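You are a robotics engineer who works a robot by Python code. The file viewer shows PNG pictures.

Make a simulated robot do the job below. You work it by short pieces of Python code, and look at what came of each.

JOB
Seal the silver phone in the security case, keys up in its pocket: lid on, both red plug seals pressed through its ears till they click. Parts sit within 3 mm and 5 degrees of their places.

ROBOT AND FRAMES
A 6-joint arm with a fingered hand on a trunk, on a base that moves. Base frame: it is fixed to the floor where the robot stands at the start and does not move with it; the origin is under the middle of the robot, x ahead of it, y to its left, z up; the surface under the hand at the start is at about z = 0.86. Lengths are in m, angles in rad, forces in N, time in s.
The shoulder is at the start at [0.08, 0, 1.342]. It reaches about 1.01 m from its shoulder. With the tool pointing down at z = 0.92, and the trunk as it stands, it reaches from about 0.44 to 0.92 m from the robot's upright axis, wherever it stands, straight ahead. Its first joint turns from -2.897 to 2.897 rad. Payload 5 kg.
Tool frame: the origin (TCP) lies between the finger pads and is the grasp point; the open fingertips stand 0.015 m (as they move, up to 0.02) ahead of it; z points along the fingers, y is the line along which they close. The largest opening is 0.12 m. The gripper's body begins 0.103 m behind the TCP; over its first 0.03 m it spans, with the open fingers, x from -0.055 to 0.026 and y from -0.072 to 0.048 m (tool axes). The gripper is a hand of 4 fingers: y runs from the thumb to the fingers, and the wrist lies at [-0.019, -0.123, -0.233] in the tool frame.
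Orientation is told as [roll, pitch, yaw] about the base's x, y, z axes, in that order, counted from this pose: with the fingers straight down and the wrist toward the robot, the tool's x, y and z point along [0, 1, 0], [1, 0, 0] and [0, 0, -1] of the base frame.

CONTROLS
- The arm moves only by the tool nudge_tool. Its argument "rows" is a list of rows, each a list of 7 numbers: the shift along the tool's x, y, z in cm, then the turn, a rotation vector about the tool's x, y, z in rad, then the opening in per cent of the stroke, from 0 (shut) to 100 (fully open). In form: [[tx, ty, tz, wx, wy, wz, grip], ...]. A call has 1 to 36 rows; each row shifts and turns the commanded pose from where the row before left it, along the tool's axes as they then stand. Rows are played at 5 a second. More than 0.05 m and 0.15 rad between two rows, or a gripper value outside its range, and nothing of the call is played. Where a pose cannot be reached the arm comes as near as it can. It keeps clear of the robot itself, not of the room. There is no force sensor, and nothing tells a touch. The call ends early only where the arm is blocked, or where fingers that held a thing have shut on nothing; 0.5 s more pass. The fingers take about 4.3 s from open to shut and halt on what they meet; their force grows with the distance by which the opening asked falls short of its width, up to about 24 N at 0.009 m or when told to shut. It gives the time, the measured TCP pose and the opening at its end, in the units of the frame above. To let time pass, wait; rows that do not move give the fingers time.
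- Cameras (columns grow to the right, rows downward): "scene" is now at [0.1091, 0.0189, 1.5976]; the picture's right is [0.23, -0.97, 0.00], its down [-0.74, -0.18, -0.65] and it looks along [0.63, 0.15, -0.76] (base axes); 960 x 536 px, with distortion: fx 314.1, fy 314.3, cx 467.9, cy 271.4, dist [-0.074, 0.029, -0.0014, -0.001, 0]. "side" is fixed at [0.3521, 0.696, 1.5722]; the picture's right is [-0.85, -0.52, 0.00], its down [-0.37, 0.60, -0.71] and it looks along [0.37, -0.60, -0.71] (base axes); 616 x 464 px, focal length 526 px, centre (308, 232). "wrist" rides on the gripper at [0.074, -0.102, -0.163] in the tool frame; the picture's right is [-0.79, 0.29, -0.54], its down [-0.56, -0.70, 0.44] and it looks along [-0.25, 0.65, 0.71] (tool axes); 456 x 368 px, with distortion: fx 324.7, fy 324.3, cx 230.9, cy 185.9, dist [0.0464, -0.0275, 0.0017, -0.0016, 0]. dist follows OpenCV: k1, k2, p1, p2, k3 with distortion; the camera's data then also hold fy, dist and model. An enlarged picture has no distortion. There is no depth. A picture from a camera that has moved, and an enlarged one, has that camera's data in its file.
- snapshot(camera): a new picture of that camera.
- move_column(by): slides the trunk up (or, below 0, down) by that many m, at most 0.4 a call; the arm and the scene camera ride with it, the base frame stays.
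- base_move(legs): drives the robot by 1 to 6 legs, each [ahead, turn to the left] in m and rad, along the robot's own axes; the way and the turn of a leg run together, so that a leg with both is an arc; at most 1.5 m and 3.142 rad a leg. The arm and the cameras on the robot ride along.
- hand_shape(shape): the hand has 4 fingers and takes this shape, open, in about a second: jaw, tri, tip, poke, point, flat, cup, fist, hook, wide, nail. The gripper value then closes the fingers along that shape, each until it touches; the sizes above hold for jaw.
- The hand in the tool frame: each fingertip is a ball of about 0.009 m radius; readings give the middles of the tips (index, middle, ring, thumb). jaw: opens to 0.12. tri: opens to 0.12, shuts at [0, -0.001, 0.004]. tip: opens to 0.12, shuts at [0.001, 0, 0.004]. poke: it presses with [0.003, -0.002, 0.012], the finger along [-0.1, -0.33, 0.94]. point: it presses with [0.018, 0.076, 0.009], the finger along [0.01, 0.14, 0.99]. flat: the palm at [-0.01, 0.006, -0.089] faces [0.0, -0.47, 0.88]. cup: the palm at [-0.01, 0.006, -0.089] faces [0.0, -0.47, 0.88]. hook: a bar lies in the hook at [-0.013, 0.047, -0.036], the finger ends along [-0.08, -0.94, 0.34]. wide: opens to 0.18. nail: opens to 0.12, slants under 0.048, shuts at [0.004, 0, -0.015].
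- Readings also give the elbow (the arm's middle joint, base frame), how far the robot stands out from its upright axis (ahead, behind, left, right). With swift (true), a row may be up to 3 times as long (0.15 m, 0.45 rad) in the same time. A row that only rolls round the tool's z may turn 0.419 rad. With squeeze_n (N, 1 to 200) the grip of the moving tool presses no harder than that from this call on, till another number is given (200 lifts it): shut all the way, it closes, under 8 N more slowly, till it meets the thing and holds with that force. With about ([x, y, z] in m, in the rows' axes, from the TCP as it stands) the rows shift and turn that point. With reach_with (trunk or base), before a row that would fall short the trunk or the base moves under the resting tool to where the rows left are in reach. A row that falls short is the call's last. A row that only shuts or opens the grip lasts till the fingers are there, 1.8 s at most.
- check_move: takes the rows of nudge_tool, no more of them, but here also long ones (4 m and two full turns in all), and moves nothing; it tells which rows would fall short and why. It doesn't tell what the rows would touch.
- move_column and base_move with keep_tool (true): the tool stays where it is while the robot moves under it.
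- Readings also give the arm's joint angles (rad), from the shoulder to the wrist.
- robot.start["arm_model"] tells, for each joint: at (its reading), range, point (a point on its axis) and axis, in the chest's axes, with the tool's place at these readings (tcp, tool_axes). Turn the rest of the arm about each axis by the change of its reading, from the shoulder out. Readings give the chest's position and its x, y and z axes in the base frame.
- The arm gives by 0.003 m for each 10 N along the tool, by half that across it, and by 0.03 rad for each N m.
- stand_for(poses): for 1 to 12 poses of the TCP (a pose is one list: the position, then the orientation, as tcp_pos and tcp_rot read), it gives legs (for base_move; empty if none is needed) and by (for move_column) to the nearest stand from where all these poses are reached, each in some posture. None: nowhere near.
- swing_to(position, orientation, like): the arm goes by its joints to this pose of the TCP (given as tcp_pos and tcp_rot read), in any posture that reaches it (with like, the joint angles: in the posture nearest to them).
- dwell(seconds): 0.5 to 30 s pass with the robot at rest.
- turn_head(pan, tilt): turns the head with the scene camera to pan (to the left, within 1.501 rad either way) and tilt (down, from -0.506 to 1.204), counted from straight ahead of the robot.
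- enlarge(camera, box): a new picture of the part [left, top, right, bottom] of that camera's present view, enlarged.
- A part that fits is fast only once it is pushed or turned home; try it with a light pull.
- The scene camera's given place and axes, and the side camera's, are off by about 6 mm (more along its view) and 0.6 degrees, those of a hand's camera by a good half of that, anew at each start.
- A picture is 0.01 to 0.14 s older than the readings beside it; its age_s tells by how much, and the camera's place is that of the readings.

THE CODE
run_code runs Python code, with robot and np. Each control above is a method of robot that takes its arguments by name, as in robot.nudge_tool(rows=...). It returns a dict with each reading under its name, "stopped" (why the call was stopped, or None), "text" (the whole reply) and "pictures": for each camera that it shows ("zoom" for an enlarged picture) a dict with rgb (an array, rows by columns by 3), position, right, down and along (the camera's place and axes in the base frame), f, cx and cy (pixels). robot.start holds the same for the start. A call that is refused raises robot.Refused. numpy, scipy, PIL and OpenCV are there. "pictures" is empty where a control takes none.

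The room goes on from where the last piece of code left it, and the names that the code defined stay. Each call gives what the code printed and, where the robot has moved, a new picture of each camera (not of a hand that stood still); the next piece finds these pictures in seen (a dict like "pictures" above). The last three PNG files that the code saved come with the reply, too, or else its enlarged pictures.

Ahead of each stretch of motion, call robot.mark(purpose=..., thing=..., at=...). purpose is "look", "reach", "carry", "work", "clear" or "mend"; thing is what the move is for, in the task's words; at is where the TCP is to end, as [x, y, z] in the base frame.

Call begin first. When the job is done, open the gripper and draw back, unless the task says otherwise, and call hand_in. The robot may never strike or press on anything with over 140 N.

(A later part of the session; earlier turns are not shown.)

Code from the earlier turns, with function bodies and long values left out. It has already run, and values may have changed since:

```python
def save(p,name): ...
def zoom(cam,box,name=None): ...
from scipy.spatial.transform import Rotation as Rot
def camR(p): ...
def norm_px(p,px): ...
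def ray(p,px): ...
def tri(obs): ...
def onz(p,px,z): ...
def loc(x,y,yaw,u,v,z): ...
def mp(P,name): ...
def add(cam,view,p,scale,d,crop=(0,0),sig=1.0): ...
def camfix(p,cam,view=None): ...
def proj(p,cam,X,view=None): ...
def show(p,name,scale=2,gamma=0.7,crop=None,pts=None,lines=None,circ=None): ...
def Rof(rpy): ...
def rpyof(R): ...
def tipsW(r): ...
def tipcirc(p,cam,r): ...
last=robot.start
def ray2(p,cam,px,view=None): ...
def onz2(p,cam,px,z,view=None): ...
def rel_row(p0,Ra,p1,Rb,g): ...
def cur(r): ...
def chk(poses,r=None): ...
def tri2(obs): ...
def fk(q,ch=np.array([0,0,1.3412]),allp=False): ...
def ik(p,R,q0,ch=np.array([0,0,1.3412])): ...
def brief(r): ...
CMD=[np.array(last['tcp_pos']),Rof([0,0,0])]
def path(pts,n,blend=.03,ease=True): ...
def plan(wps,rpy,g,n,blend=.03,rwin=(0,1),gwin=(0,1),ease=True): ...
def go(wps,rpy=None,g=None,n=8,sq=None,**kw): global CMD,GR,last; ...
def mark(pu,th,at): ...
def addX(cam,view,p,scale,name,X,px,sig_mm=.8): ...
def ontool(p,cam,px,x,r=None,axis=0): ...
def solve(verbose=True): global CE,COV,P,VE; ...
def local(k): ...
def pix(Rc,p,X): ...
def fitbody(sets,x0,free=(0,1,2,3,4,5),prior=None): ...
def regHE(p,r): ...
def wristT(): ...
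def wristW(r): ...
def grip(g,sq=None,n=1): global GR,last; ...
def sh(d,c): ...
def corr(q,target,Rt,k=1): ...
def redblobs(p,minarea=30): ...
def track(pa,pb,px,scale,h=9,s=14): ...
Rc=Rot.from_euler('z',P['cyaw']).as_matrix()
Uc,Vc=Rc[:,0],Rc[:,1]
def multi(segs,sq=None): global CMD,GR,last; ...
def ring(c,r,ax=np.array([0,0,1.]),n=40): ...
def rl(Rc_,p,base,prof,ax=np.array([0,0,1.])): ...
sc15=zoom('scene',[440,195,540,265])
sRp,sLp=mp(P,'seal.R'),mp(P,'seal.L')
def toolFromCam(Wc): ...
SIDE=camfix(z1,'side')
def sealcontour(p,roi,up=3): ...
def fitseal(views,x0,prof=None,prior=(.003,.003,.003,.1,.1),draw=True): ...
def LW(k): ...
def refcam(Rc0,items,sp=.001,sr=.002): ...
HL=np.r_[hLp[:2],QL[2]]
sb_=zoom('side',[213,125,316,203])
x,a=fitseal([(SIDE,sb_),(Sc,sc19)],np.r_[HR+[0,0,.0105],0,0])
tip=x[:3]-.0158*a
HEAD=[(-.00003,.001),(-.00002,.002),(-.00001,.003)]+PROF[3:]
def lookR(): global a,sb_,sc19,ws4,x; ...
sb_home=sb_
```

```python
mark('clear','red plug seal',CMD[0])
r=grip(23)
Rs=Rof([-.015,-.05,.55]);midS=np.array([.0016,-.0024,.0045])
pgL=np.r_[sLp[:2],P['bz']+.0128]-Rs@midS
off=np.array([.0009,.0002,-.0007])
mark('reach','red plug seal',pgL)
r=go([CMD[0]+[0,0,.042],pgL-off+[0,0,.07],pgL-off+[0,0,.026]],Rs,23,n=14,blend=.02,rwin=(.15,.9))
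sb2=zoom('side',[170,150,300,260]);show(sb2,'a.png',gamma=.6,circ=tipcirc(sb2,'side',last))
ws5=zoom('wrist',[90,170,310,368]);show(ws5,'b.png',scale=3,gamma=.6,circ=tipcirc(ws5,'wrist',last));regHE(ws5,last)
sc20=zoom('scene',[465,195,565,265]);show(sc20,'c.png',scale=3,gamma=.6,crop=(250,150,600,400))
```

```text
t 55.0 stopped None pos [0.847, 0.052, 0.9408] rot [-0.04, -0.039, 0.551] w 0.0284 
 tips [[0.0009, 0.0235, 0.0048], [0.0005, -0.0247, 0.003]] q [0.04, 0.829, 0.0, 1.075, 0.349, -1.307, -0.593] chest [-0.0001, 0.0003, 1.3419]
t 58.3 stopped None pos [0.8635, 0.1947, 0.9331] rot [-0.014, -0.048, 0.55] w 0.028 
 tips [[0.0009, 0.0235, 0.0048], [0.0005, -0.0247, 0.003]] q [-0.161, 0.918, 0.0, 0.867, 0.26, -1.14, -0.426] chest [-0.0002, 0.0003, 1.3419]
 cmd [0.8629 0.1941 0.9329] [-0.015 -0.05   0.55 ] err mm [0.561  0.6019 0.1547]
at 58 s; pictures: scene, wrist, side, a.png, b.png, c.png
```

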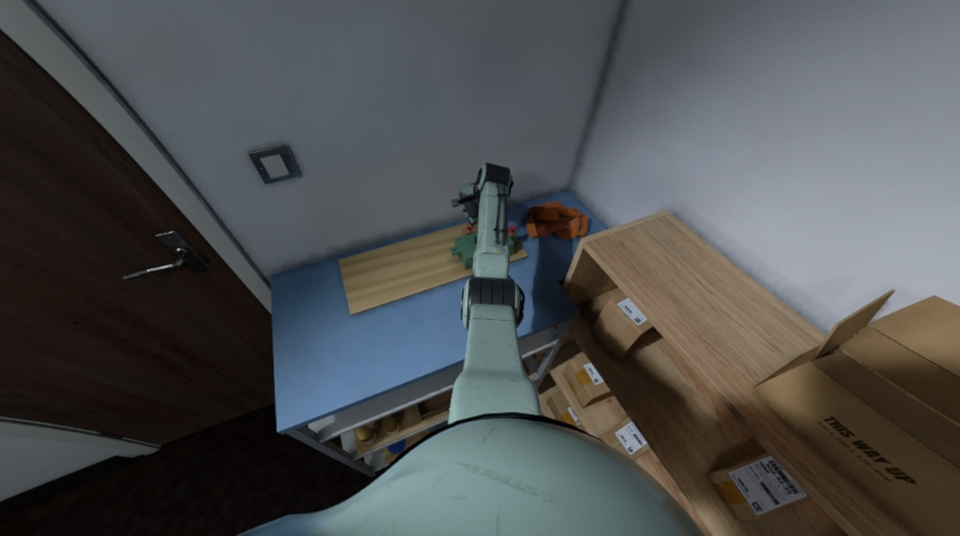

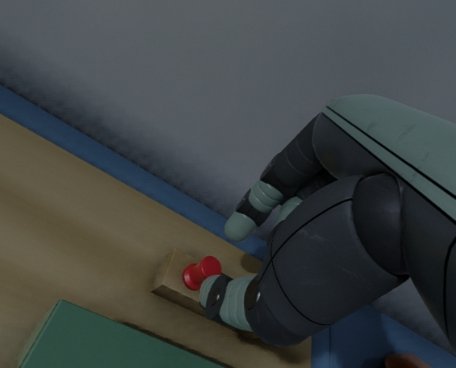

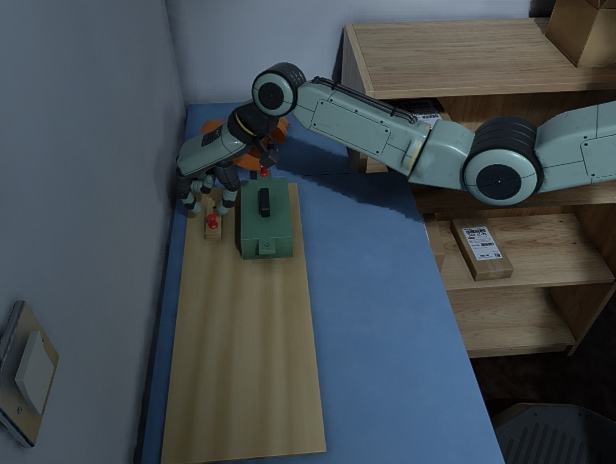

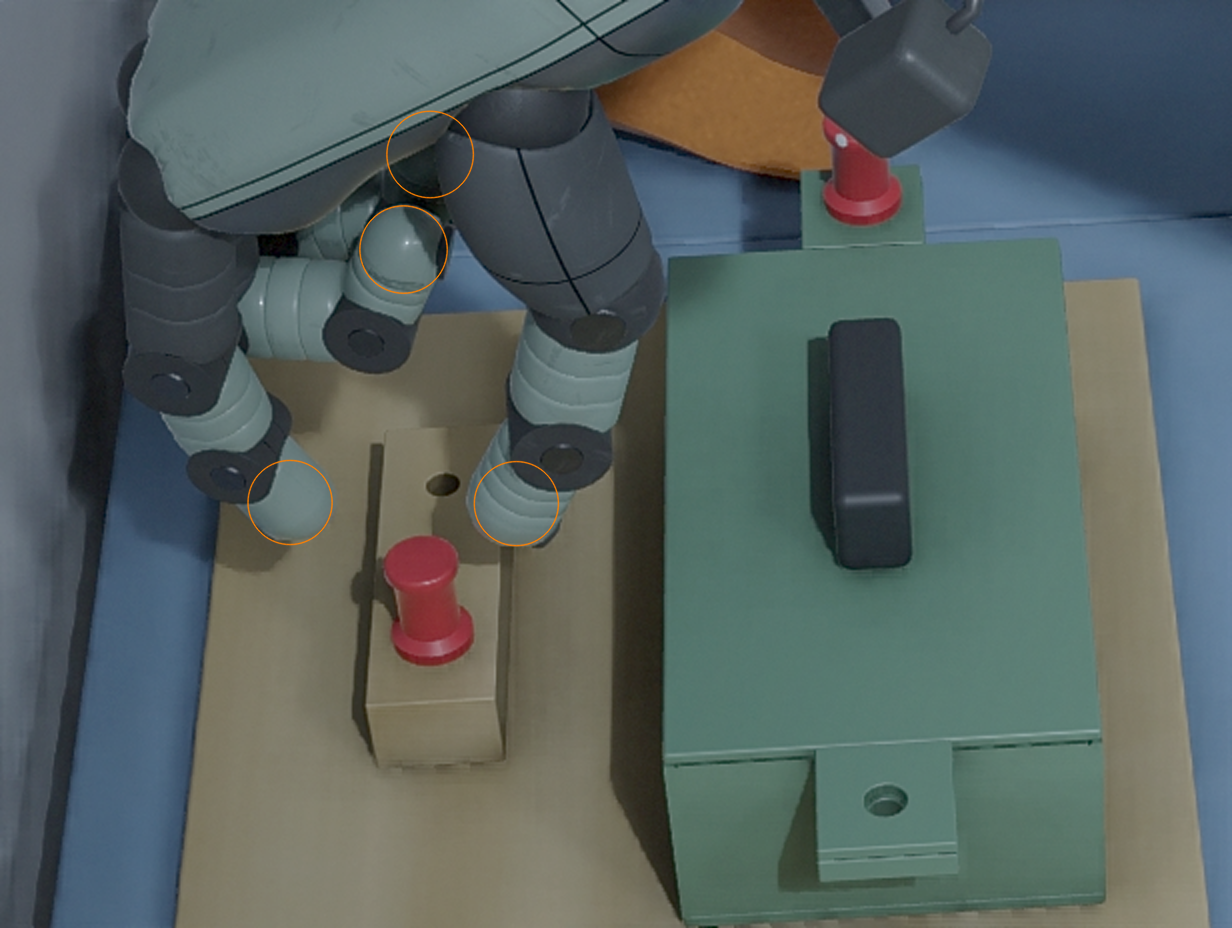

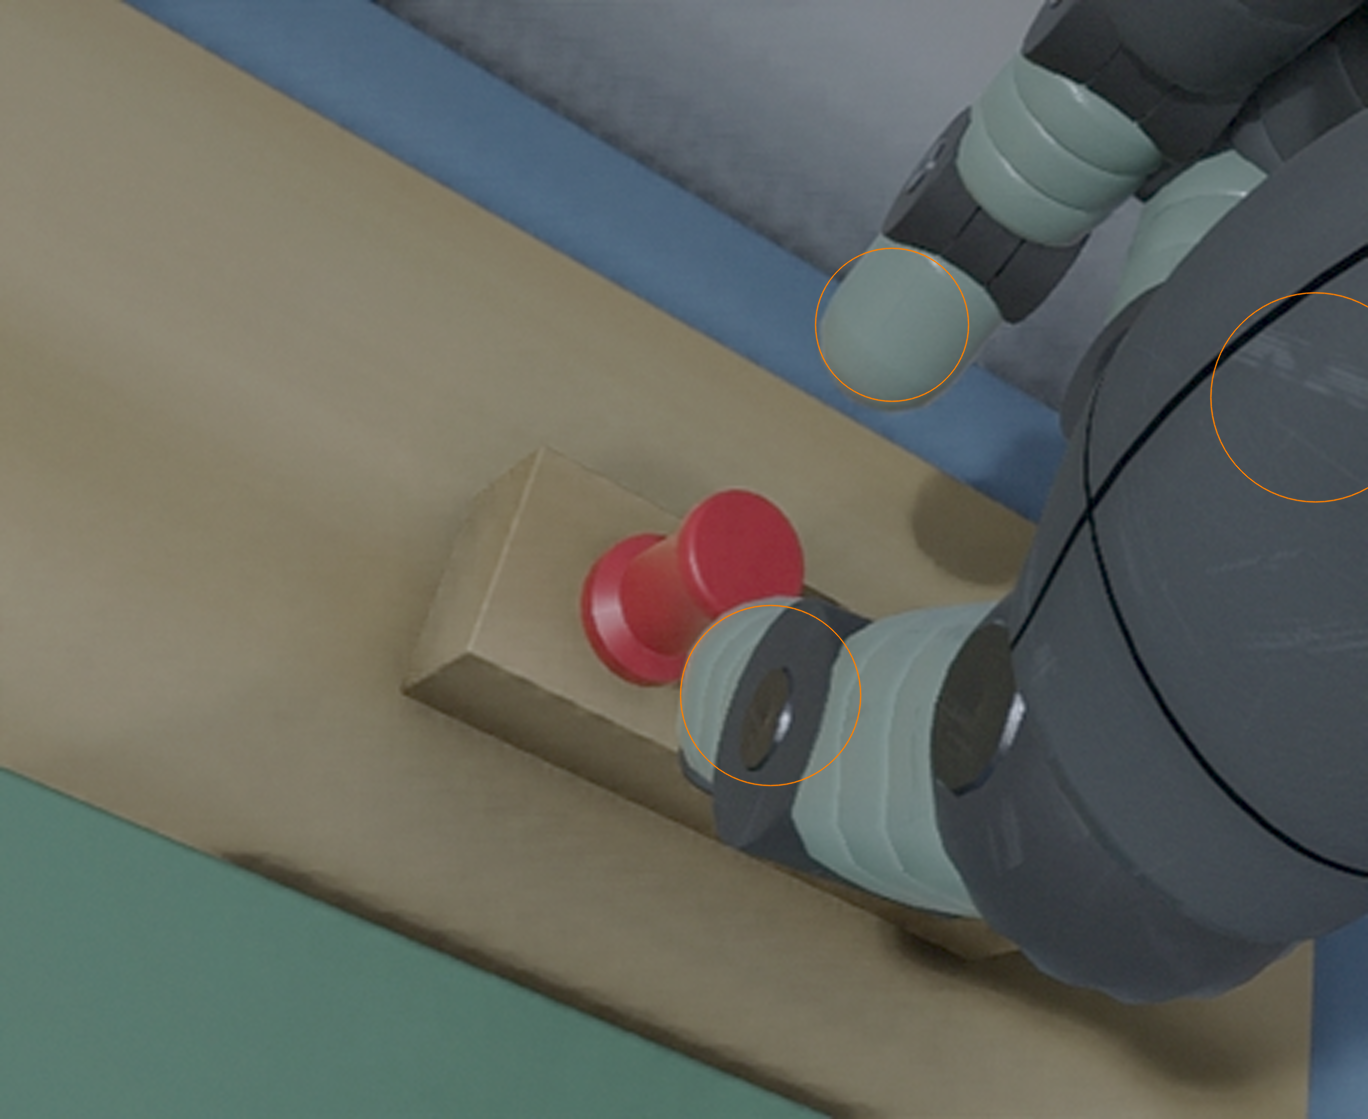

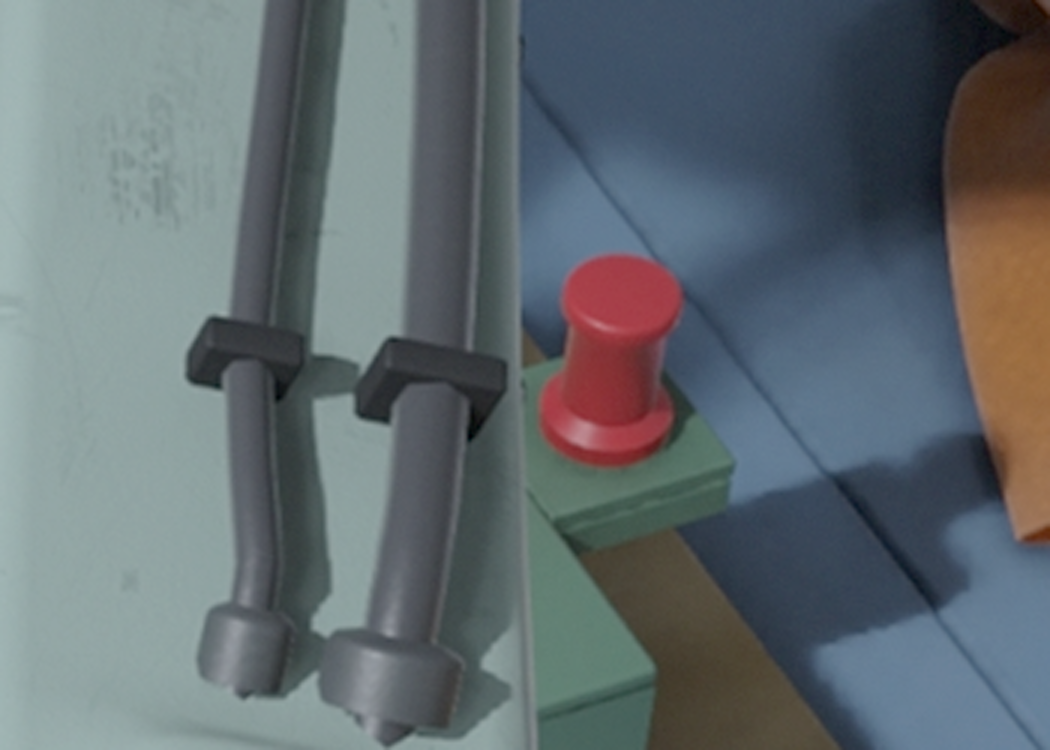

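```python
Wc=refcam(wristW(last),[(ws5,3,mp(P,'seal.L'),(746,554)),(ws5,3,mp(P,'blk.FL'),(543,447)),(ws5,3,mp(P,'blk.NL'),(470,652)),(ws5,3,mp(P,'blkb.NL'),(403,692))])
t,R=toolFromCam(Wc);want=np.r_[sLp[:2],P['bz']+.0128]-R@midS;d=want-t;print(d)
if np.abs(d[:2]).max()<.002:
    r=go([CMD[0]+d],None,22,n=5)
    r=grip(0,sq=12)
    sb2=zoom('side',[165,175,268,253]);show(sb2,'a.png',scale=1.5,gamma=.6)
    ws6=zoom('wrist',[150,200,290,330]);show(ws6,'b.png',scale=2,gamma=.6);regHE(ws6,last)
```

```text
cam [ 0.0001 -0.0003  0.0001 -0.0002  0.0002  0.0002] [ 0.4  0.6 -0.1  0.2 -0.2 -0.6 -0.1 -0.1]
[ 0.0003 -0.     -0.0269]
t 59.7 stopped None pos [0.8654, 0.1946, 0.9049] rot [-0.014, -0.048, 0.55] w 0.028 
 tips [[0.0009, 0.0235, 0.0048], [0.0005, -0.0247, 0.003]] q [-0.161, 0.913, 0.0, 0.798, 0.271, -1.066, -0.447] chest [-0.0001, 0.0004, 1.3419]
 cmd [0.8632 0.1941 0.906 ] [-0.015 -0.05   0.55 ] err mm [ 2.1774  0.5361 -1.111 ]
t 61.4 stopped None pos [0.8653, 0.1946, 0.9049] rot [-0.014, -0.048, 0.55] w 0.008 
 tips [[0.0038, 0.0098, 0.0051], [-0.0007, -0.0156, 0.0035]] q [-0.161, 0.913, 0.0, 0.798, 0.269, -1.066, -0.447] chest [-0.0001, 0.0004, 1.3419]
at 61 s; pictures: scene, wrist, side, a.png, b.png
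```

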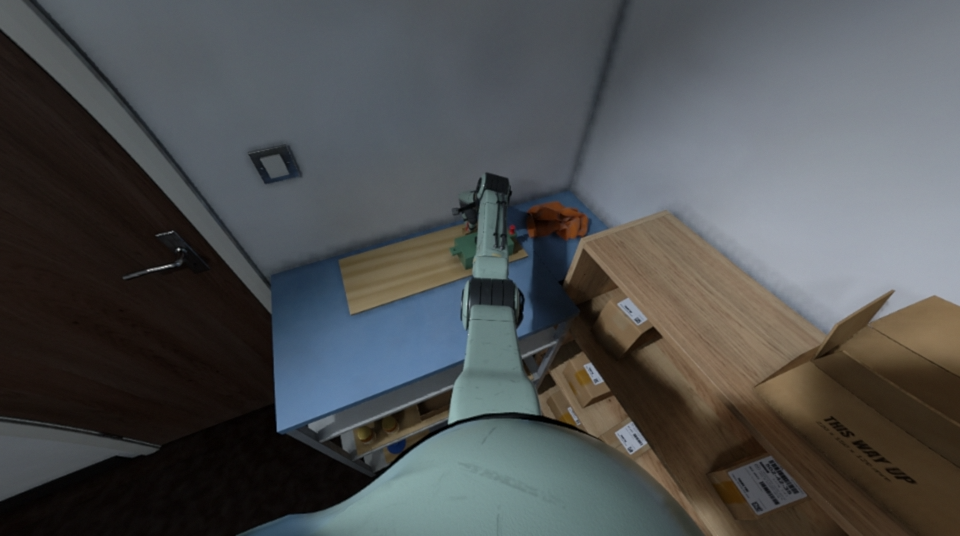

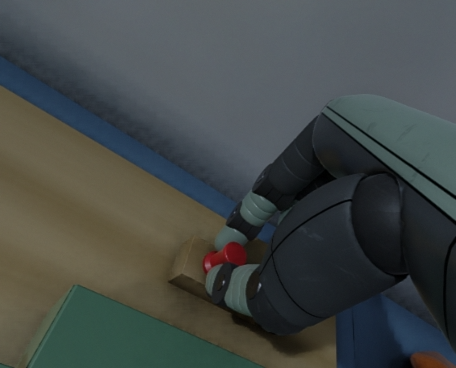

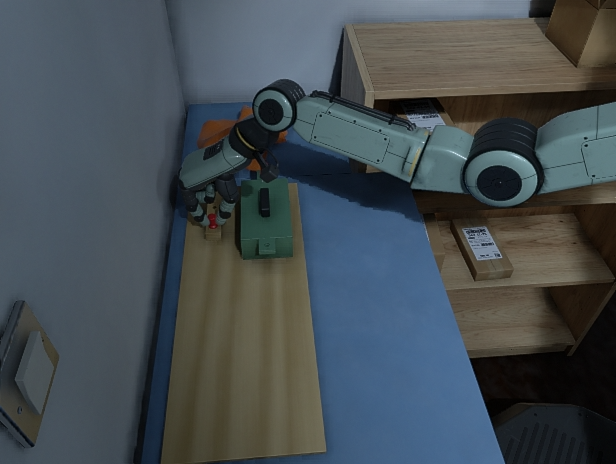

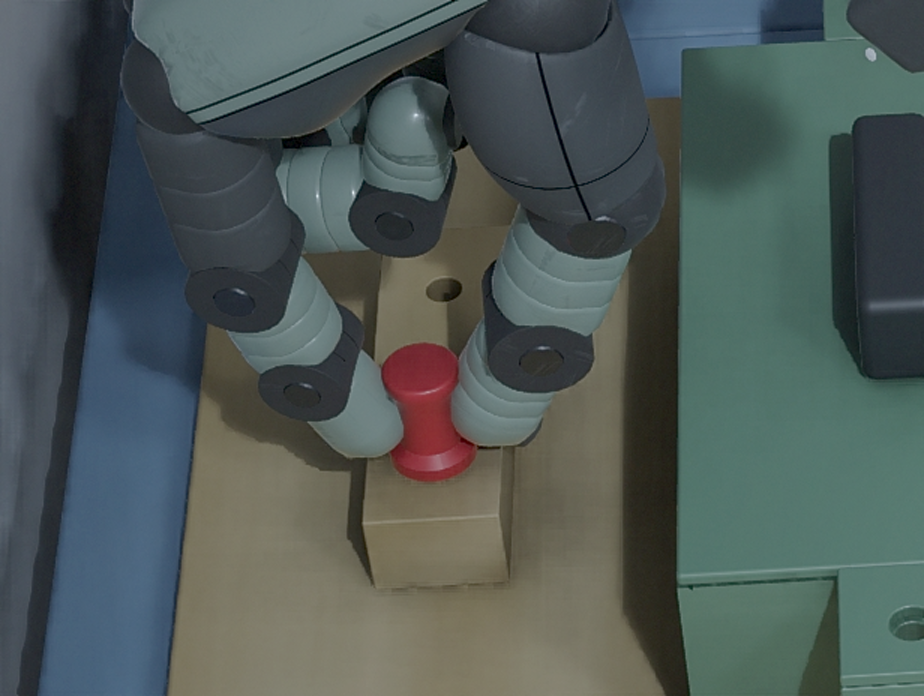

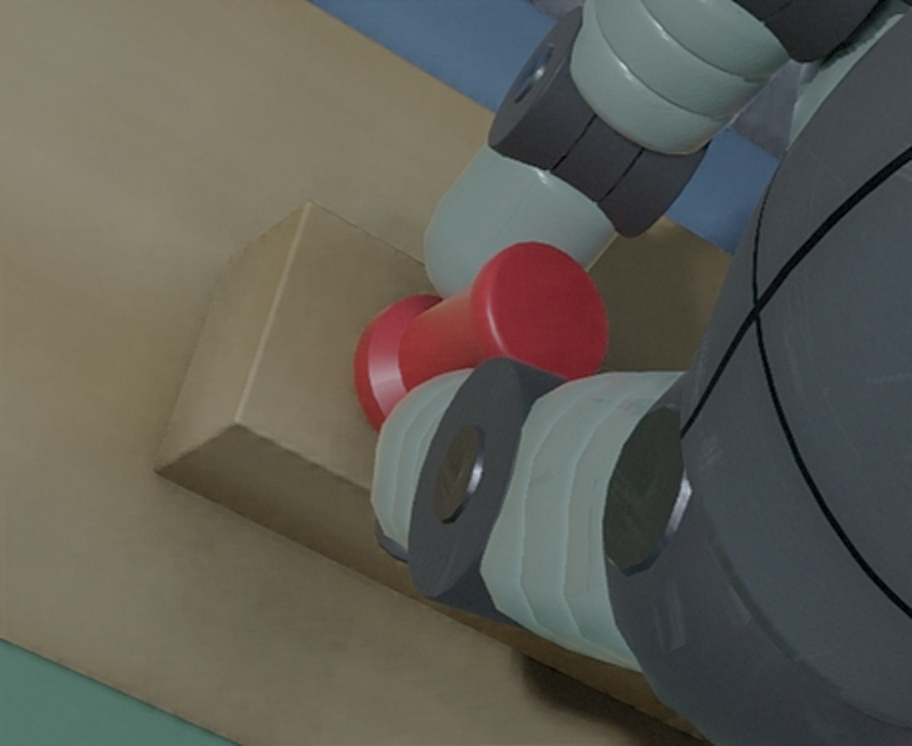

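```python
inh=np.r_[sLp[:2],P['bz']+.0003]-CMD[0]
tgt=HL-inh
mark('carry','red plug seal',tgt)
r=go([CMD[0]+[0,0,.073],tgt+[0,0,.04],tgt+[0,0,.021]],None,0,n=16,blend=.02)
def lookL(x0,prof=None,prior=(.003,.003,.003,.1,.1)):
    global sbL,wsL,scL,x,a,ScL,tip
    sbL=zoom('side',[216,195,319,273]);show(sbL,'a.png',scale=1.5,gamma=.6)
    wsL=zoom('wrist',[150,200,290,330]);show(wsL,'b.png',scale=3,gamma=.6)
    scL=zoom('scene',[440,195,540,265])
    it=[(scL,2,LW(k),track(sc15,scL,px,2,h=8,s=5)) for k,px in sh({'lid.NL':(327,973)},(260,0)).items()]+[(scL,2,mp(P,k),track(sc15,scL,px,2,h=8,s=5)) for k,px in sh({'blk.NR':(691,488)},(260,0)).items()]
    print([i[3] for i in it]);ScL=refcam(camfix(sc15,'scene',16),it,sp=.0005,sr=.0007)
    x,a=fitseal([(SIDE,sbL),(ScL,scL)],np.r_[HL+[0,0,x0],0,0],prof=prof,prior=prior)
    tip=x[:3]-.0158*a;print('tip rel hole',(tip-HL)@Rc,'base',(x[:3]-HL)@Rc,'axis',a@Rc)
lookL(.021)
```

```text
t 64.9 stopped None pos [0.7337, 0.2072, 0.9596] rot [-0.014, -0.048, 0.55] w 0.0075 
 tips [[0.0022, 0.0102, 0.0053], [0.0033, -0.0157, 0.0035]] q [-0.223, 0.593, 0.0, 1.58, 0.197, -1.503, -0.278] chest [-0.0001, 0.0004, 1.3419]
 cmd [0.7315 0.2075 0.9599] [-0.015 -0.05   0.55 ] err mm [ 2.2036 -0.268  -0.3284]
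[(597, 981), (941, 498)]
cam [0.     0.0004 0.0005 0.0011 0.0002 0.0005] [-4.9  0.8  5.  -1.6]
seal base [0.7294 0.2109 0.9442] tilt [ 0.0346 -0.0147] inl [(105, 5, 153), (24, 10, 206)]
tip rel hole [0.0014 0.003  0.0064] base [0.0017 0.0024 0.0222] axis [ 0.0193 -0.0323  0.9993]
at 65 s; pictures: scene, wrist, side, a.png, b.png, fit.png
```

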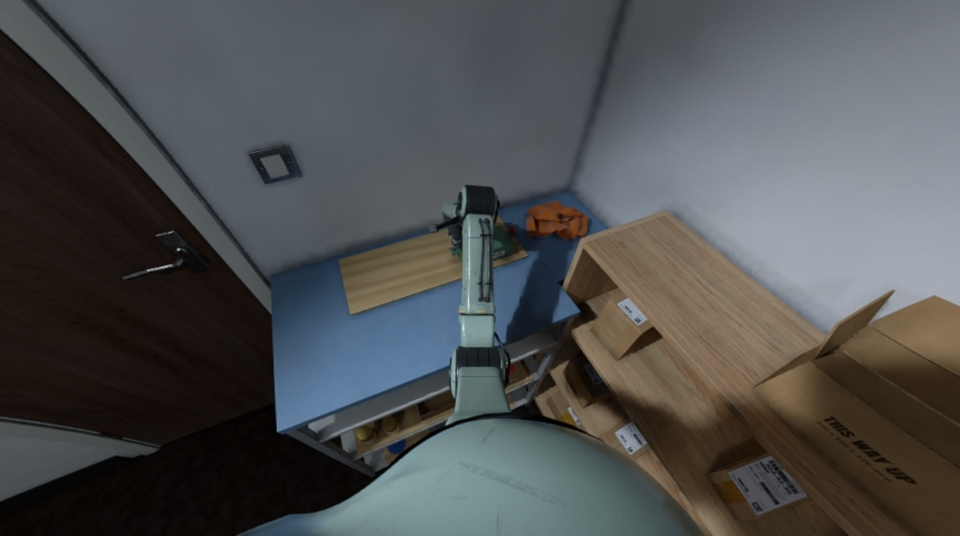

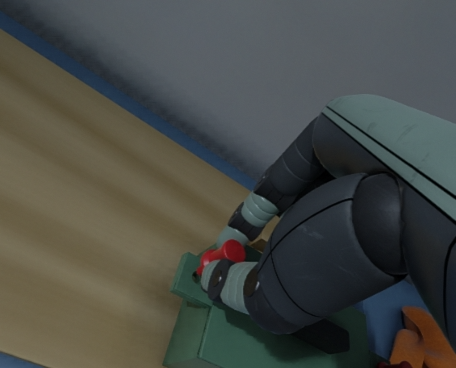

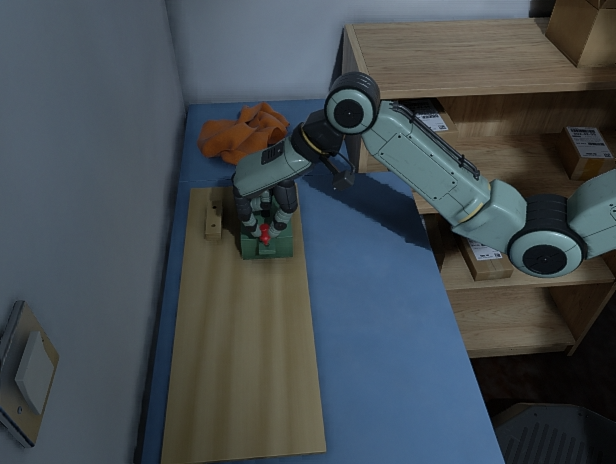

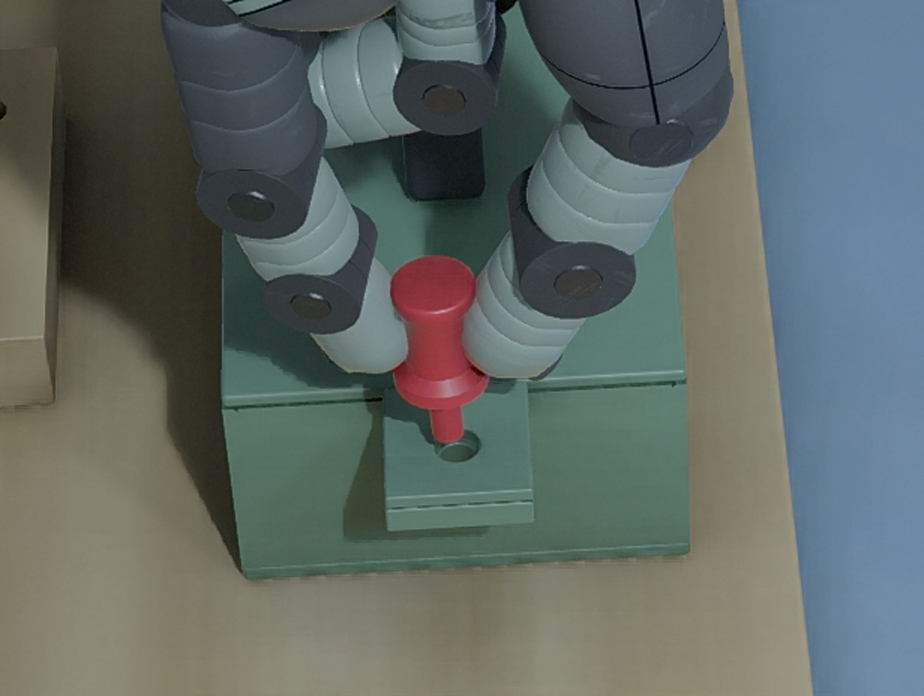

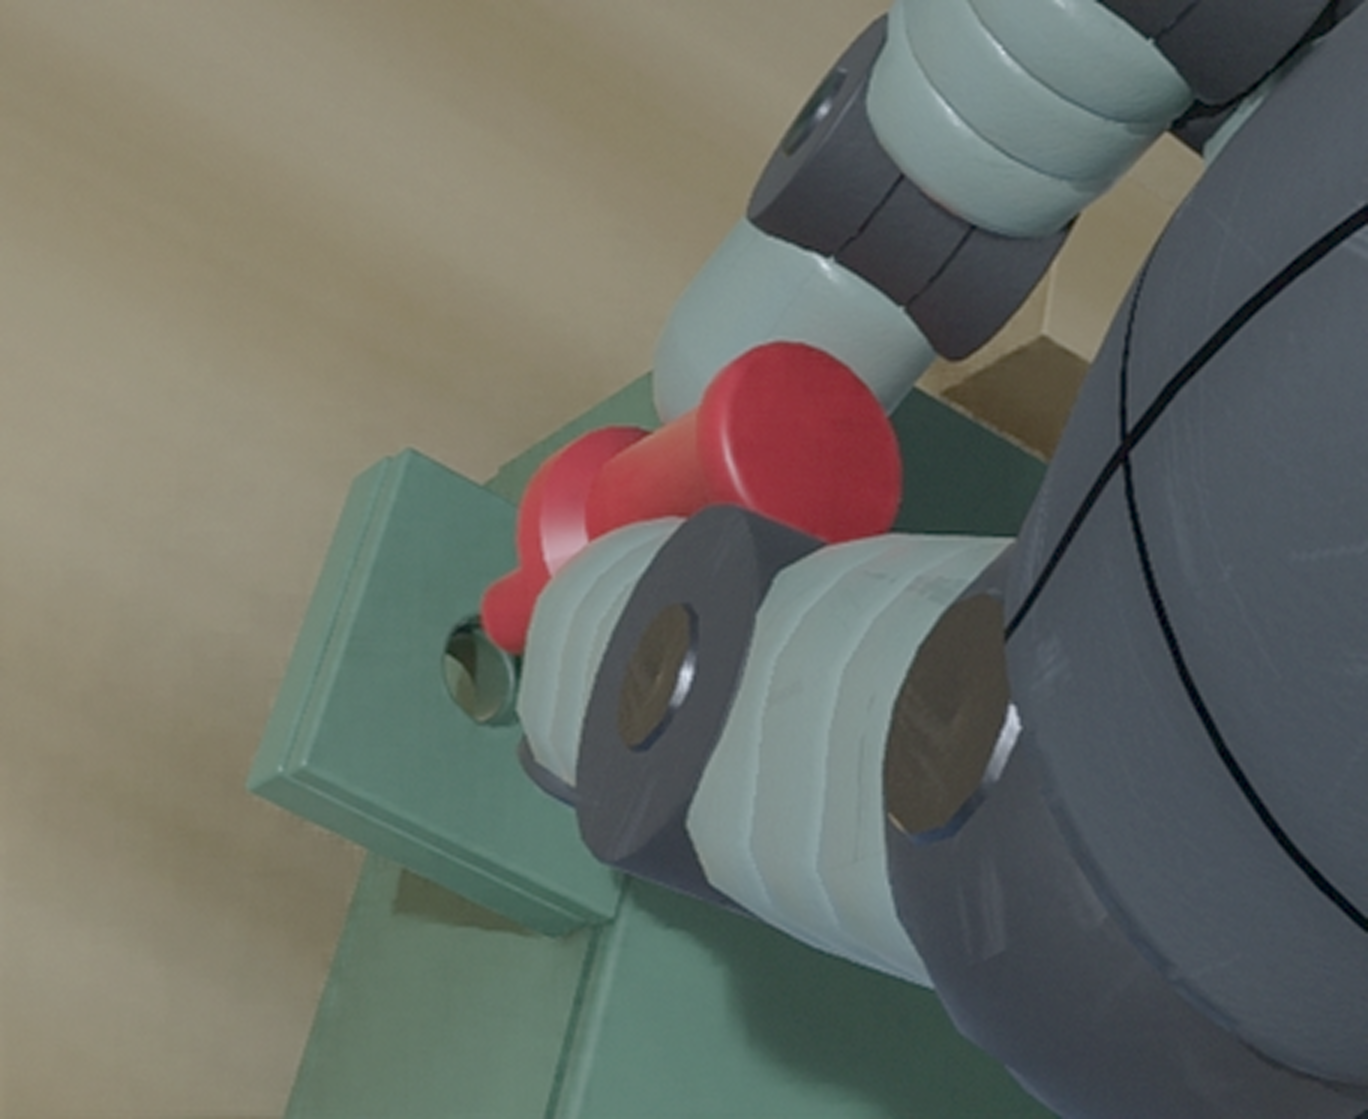

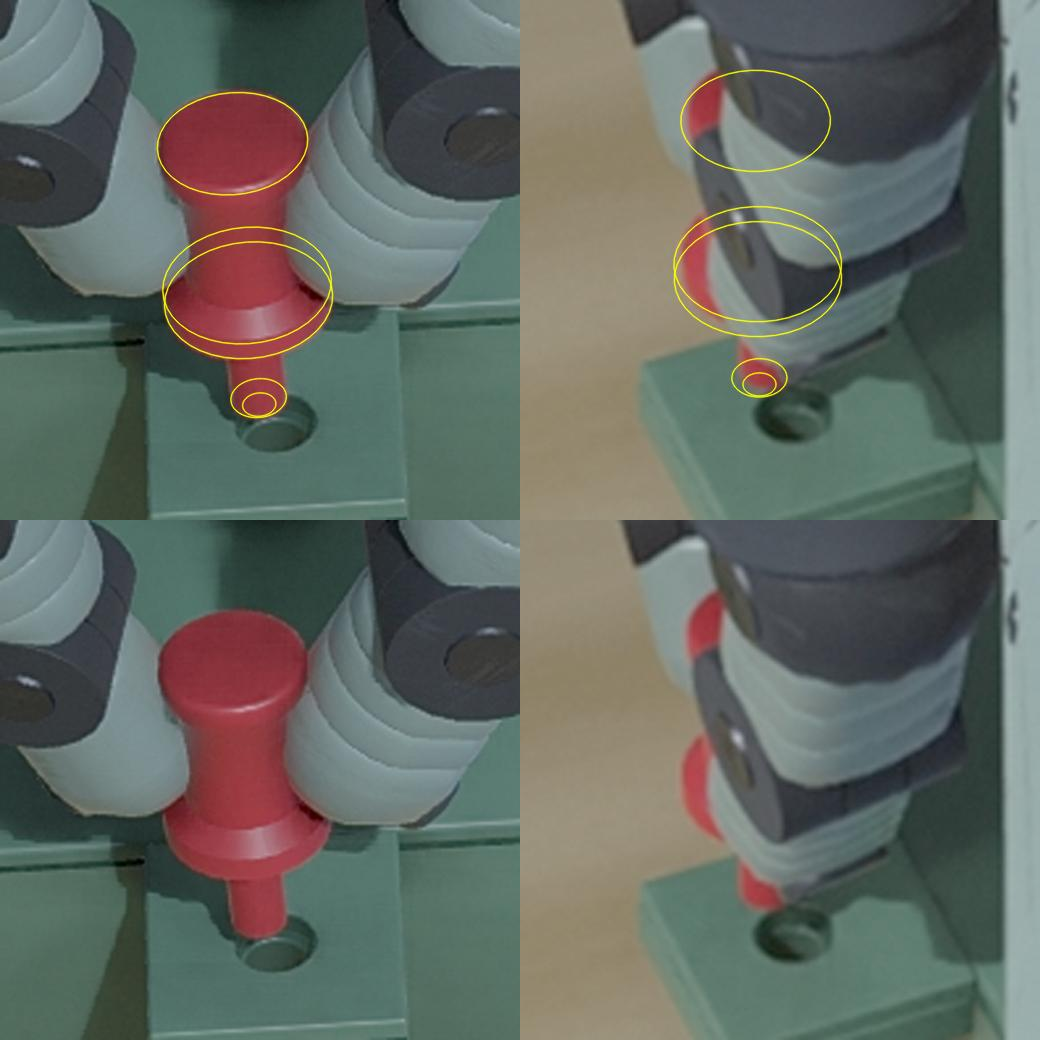

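```python
def scfix(scL):
    it=[(scL,2,LW(k),track(sc15,scL,px,2,h=7,s=4)) for k,px in sh({'lear.FL':(74,816),'lear.NL':(125,911)},(260,0)).items()]
    d=np.mean([np.array(i[3]) for i in it],0)-np.mean([(334,816),(385,911)],0);print('scene shift',d)
    return refcam(camfix(sc15,'scene',16),[(scL,2,LW('lhole.L'),np.array([419,844])+d)],sp=.0005,sr=.001)
ScL=scfix(scL)
wpts={'lear.FL':(412,449),'lear.NL':(303,769),'lhole.L':(487,670),(-P['lew'],P['lL']+.0004,0):(614,913)}
Wc=refcam(wristW(last),[(wsL,3,LW(k),v) for k,v in wpts.items()])
x,a=fitseal([(Wc,wsL),(SIDE,sbL),(ScL,scL)],x,draw=False)
tip=x[:3]-.0158*a;print('tip rel hole',(tip-HL)@Rc,'axis',a@Rc)
D=Rot.from_rotvec(np.cross(a,[0,0,1.])*.8).as_matrix()
pn=HL+[0,0,.0015]+.0005*Vc+D@(CMD[0]-tip);print(pn-CMD[0])
wsL0=wsL
if np.abs(pn-CMD[0]).max()<.007:
    r=go([pn],D@CMD[1],0,n=5)
    sbL=zoom('side',[216,195,319,273])
    wsL=zoom('wrist',[150,200,290,330]);show(wsL,'b.png',scale=3,gamma=.6)
    scL=zoom('scene',[440,195,540,265]);ScL=scfix(scL)
    wp2={k:track(wsL0,wsL,wpts[k],3,h=12,s=25) for k in('lear.FL','lear.NL')};print(wp2)
    Wc=refcam(wristW(last),[(wsL,3,LW(k),v) for k,v in wp2.items()])
    x,a=fitseal([(Wc,wsL),(SIDE,sbL),(ScL,scL)],np.r_[HL+[0,0,.0173],0,0])
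    tip=x[:3]-.0158*a;print('tip rel hole',(tip-HL)@Rc,'axis',a@Rc)
```

```text
scene shift [0.5 0. ]
cam [ 0.  0.  0.  0. -0. -0.] [-0. -0.]
cam [-0.0007  0.0011  0.0007  0.0005 -0.0005  0.0003] [-1.6 -0.3 -0.6 -1.2  1.4 -0.4  0.6  1.7]
seal base [0.7299 0.2101 0.9433] tilt [ 0.0422 -0.0149] inl [(89, 13, 165), (96, 11, 153), (107, 4, 206)]
tip rel hole [0.0013 0.0021 0.0055] axis [ 0.0253 -0.0368  0.999 ]
[-0.0012 -0.0017 -0.0039]
t 66.3 stopped None pos [0.7313, 0.207, 0.9558] rot [-0.044, -0.076, 0.553] w 0.0074 
 tips [[0.0031, 0.0099, 0.005], [0.0013, -0.0165, 0.0032]] q [-0.229, 0.562, 0.0, 1.613, 0.18, -1.471, -0.291] chest [-0.0001, 0.0003, 1.3419]
 cmd [0.7303 0.2058 0.956 ] [-0.0428 -0.0725  0.5517] err mm [ 1.0056  1.2309 -0.1811]
scene shift [0.5 0. ]
cam [ 0.  0.  0.  0. -0. -0.] [-0. -0.]
{'lear.FL': (429, 408), 'lear.NL': (324, 726)}
cam [ 0.0002  0.0002 -0.0002  0.0001 -0.0002 -0.0001] [-0.6  0.4  0.5 -0.4]
seal base [0.7287 0.2077 0.9394] tilt [-0.0007  0.004 ] inl [(99, 3, 168), (113, 9, 179), (102, 5, 205)]
tip rel hole [-0.0007  0.0002  0.0016] axis [0.0017 0.0036 1.    ]
at 66 s; pictures: scene, wrist, side, b.png, fit.png
```

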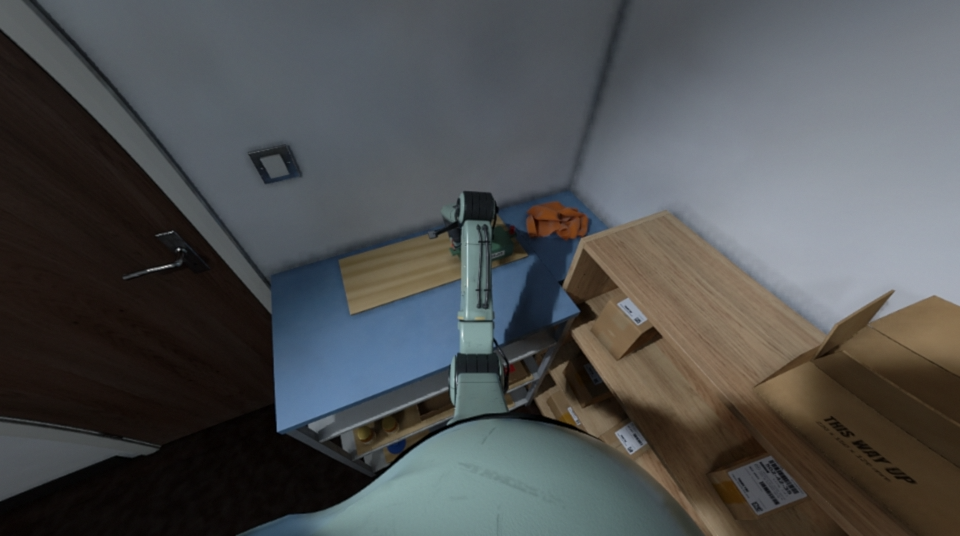

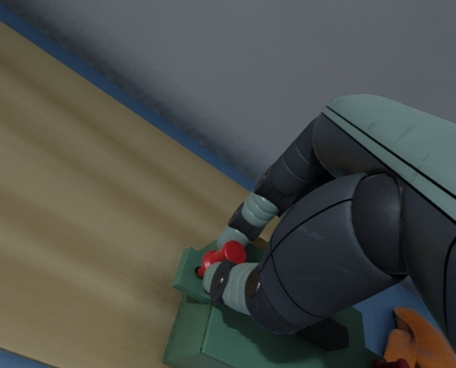

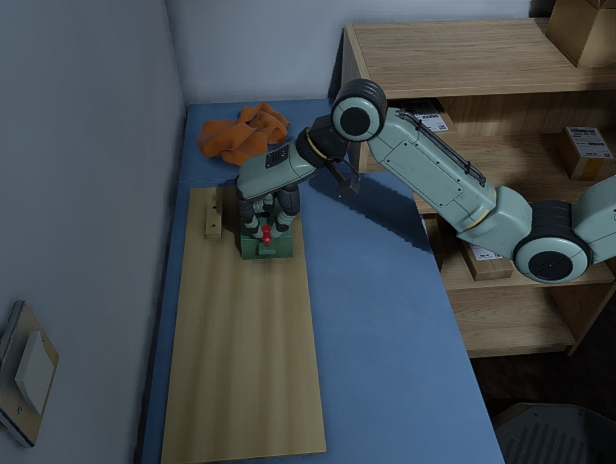

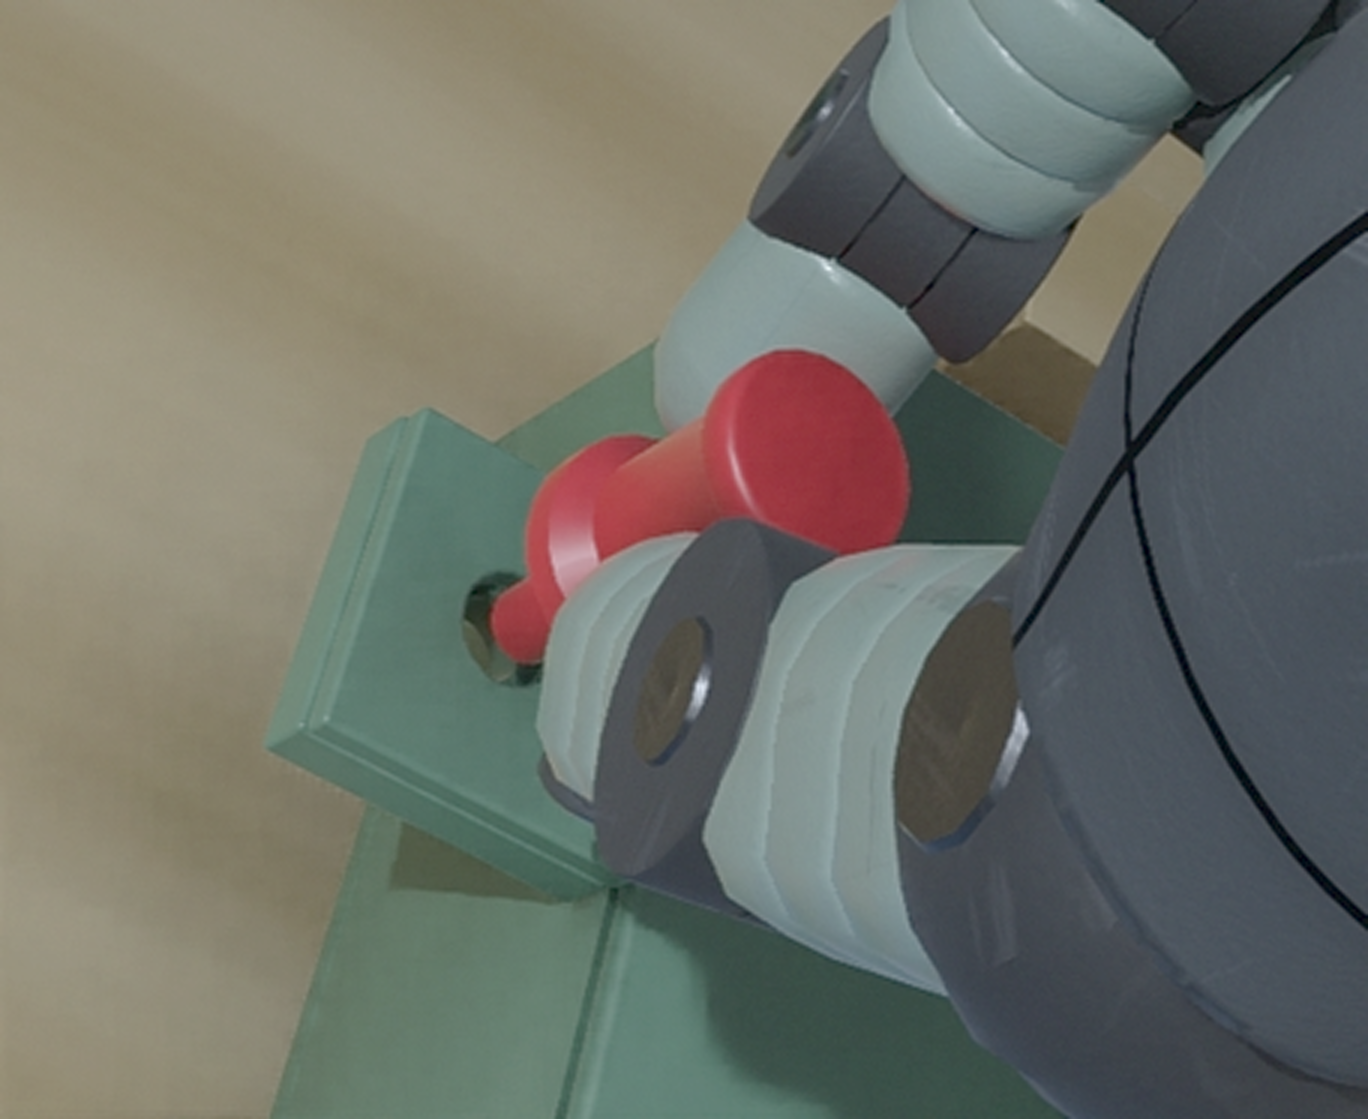

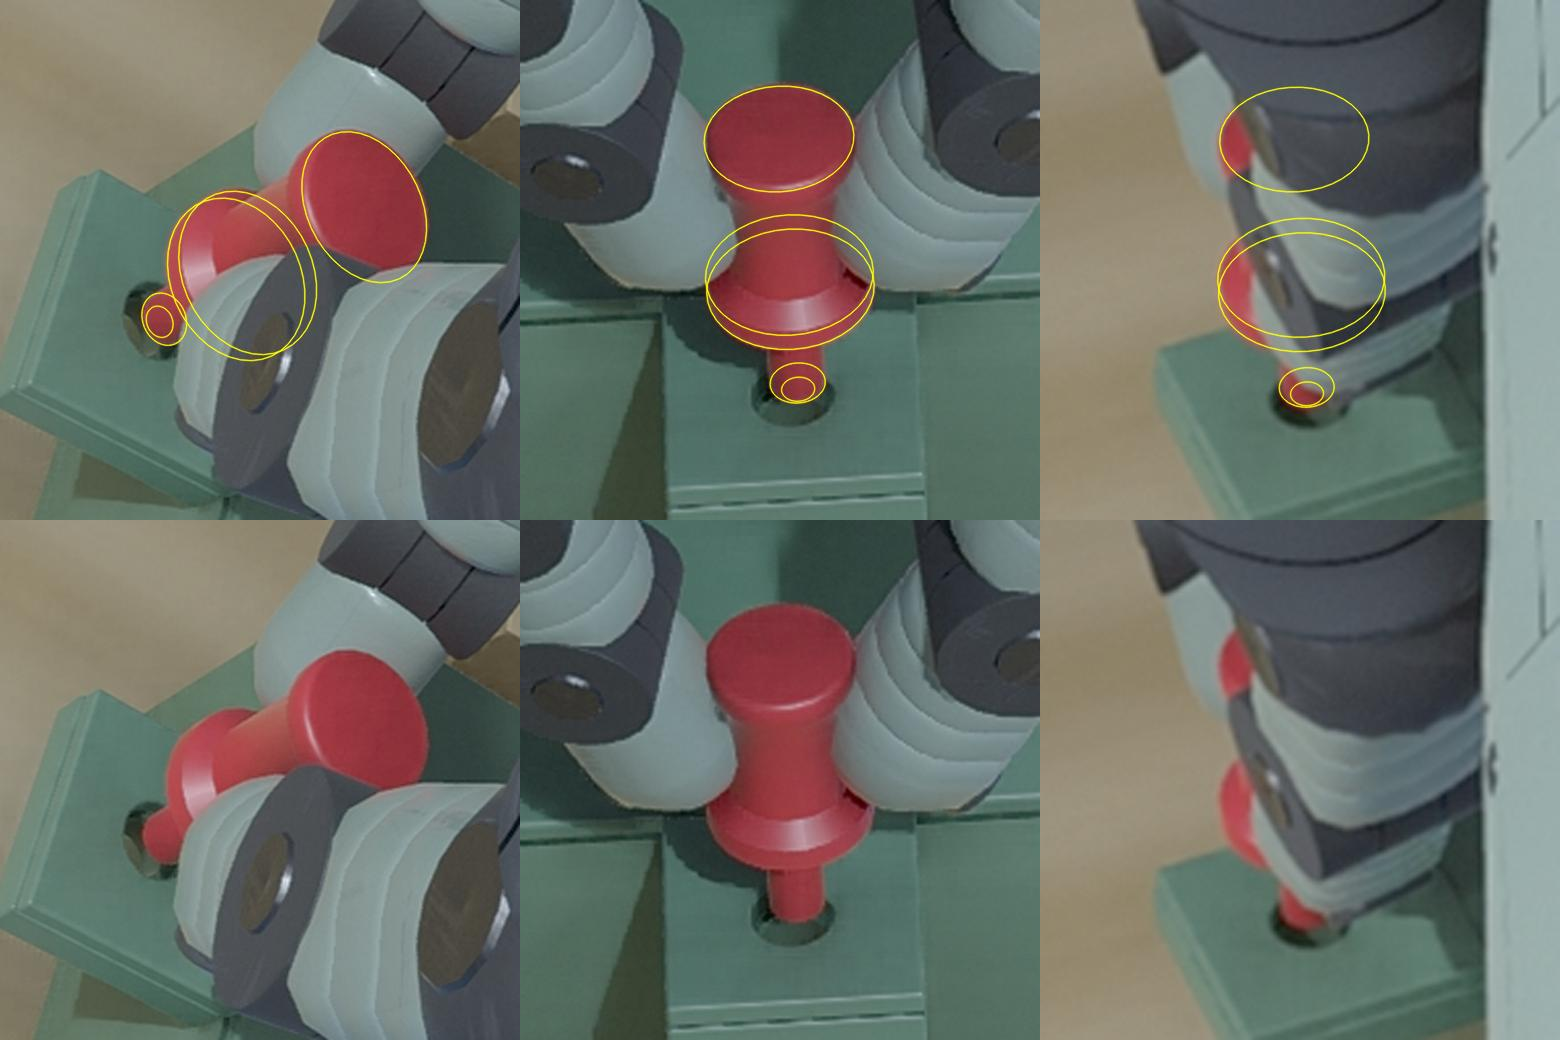

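```python
zneutral=CMD[0][2]-(x[2]-HL[2]-.0006)
e=HL-tip;p1=CMD[0]+[e[0],e[1],-.001]
r=multi([([p1],None,0,2,{}),([p1+[0,0,-.007]],None,0,4,{})])
def lookL(h):
    global sbL,wsL,scL,x,a,ScL
    sbL=zoom('side',[216,195,319,273]);show(sbL,'a.png',scale=1.5,gamma=.6)
    wsL=zoom('wrist',[150,200,290,330]);show(wsL,'b.png',scale=2,gamma=.6)
    scL=zoom('scene',[440,195,540,265]);ScL=scfix(scL)
    wp2={k:track(wsL0,wsL,wpts[k],3,h=12,s=55) for k in('lear.FL','lear.NL')};print(wp2)
    Wc=refcam(wristW(last),[(wsL,3,LW(k),v) for k,v in wp2.items()])
    x,a=fitseal([(Wc,wsL),(SIDE,sbL),(ScL,scL)],np.r_[HL+[0,0,h],0,0],prof=None if h>.005 else HEAD,prior=(.001,.001,.003,.02,.02))
    print('base rel hole',(x[:3]-HL)@Rc,'axis',a@Rc)
lookL(.0094);print(zneutral)
```

```text
t 67.8 stopped None pos [0.7317, 0.2062, 0.9495] rot [-0.044, -0.078, 0.555] w 0.0071 
 tips [[0.0021, 0.0089, 0.0057], [-0.0009, -0.0174, 0.0025]] q [-0.229, 0.557, 0.0, 1.602, 0.182, -1.454, -0.293] chest [-0.0008, 0.0004, 1.341]
 cmd [0.731 0.206 0.948] [-0.0428 -0.0725  0.5517] err mm [0.6732 0.1777 1.5189]
scene shift [1. 1.]
cam [ 0.      0.      0.      0.0002 -0.0001 -0.    ] [-0.  -0.1]
{'lear.FL': (456, 393), 'lear.NL': (351, 715)}
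cam [ 0.0009  0.001   0.0004  0.0012  0.0001 -0.0001] [-0.6  0.1  0.6 -0.4]
seal base [0.7296 0.2063 0.9351] tilt [-0.0151  0.0066] inl [(99, 1, 157), (102, 13, 177), (93, 2, 219)]
base rel hole [-0.0009 -0.0014  0.0131] axis [-0.0083  0.0143  0.9999]
0.9391855639809708
at 68 s; pictures: scene, wrist, side, a.png, b.png, fit.png
```

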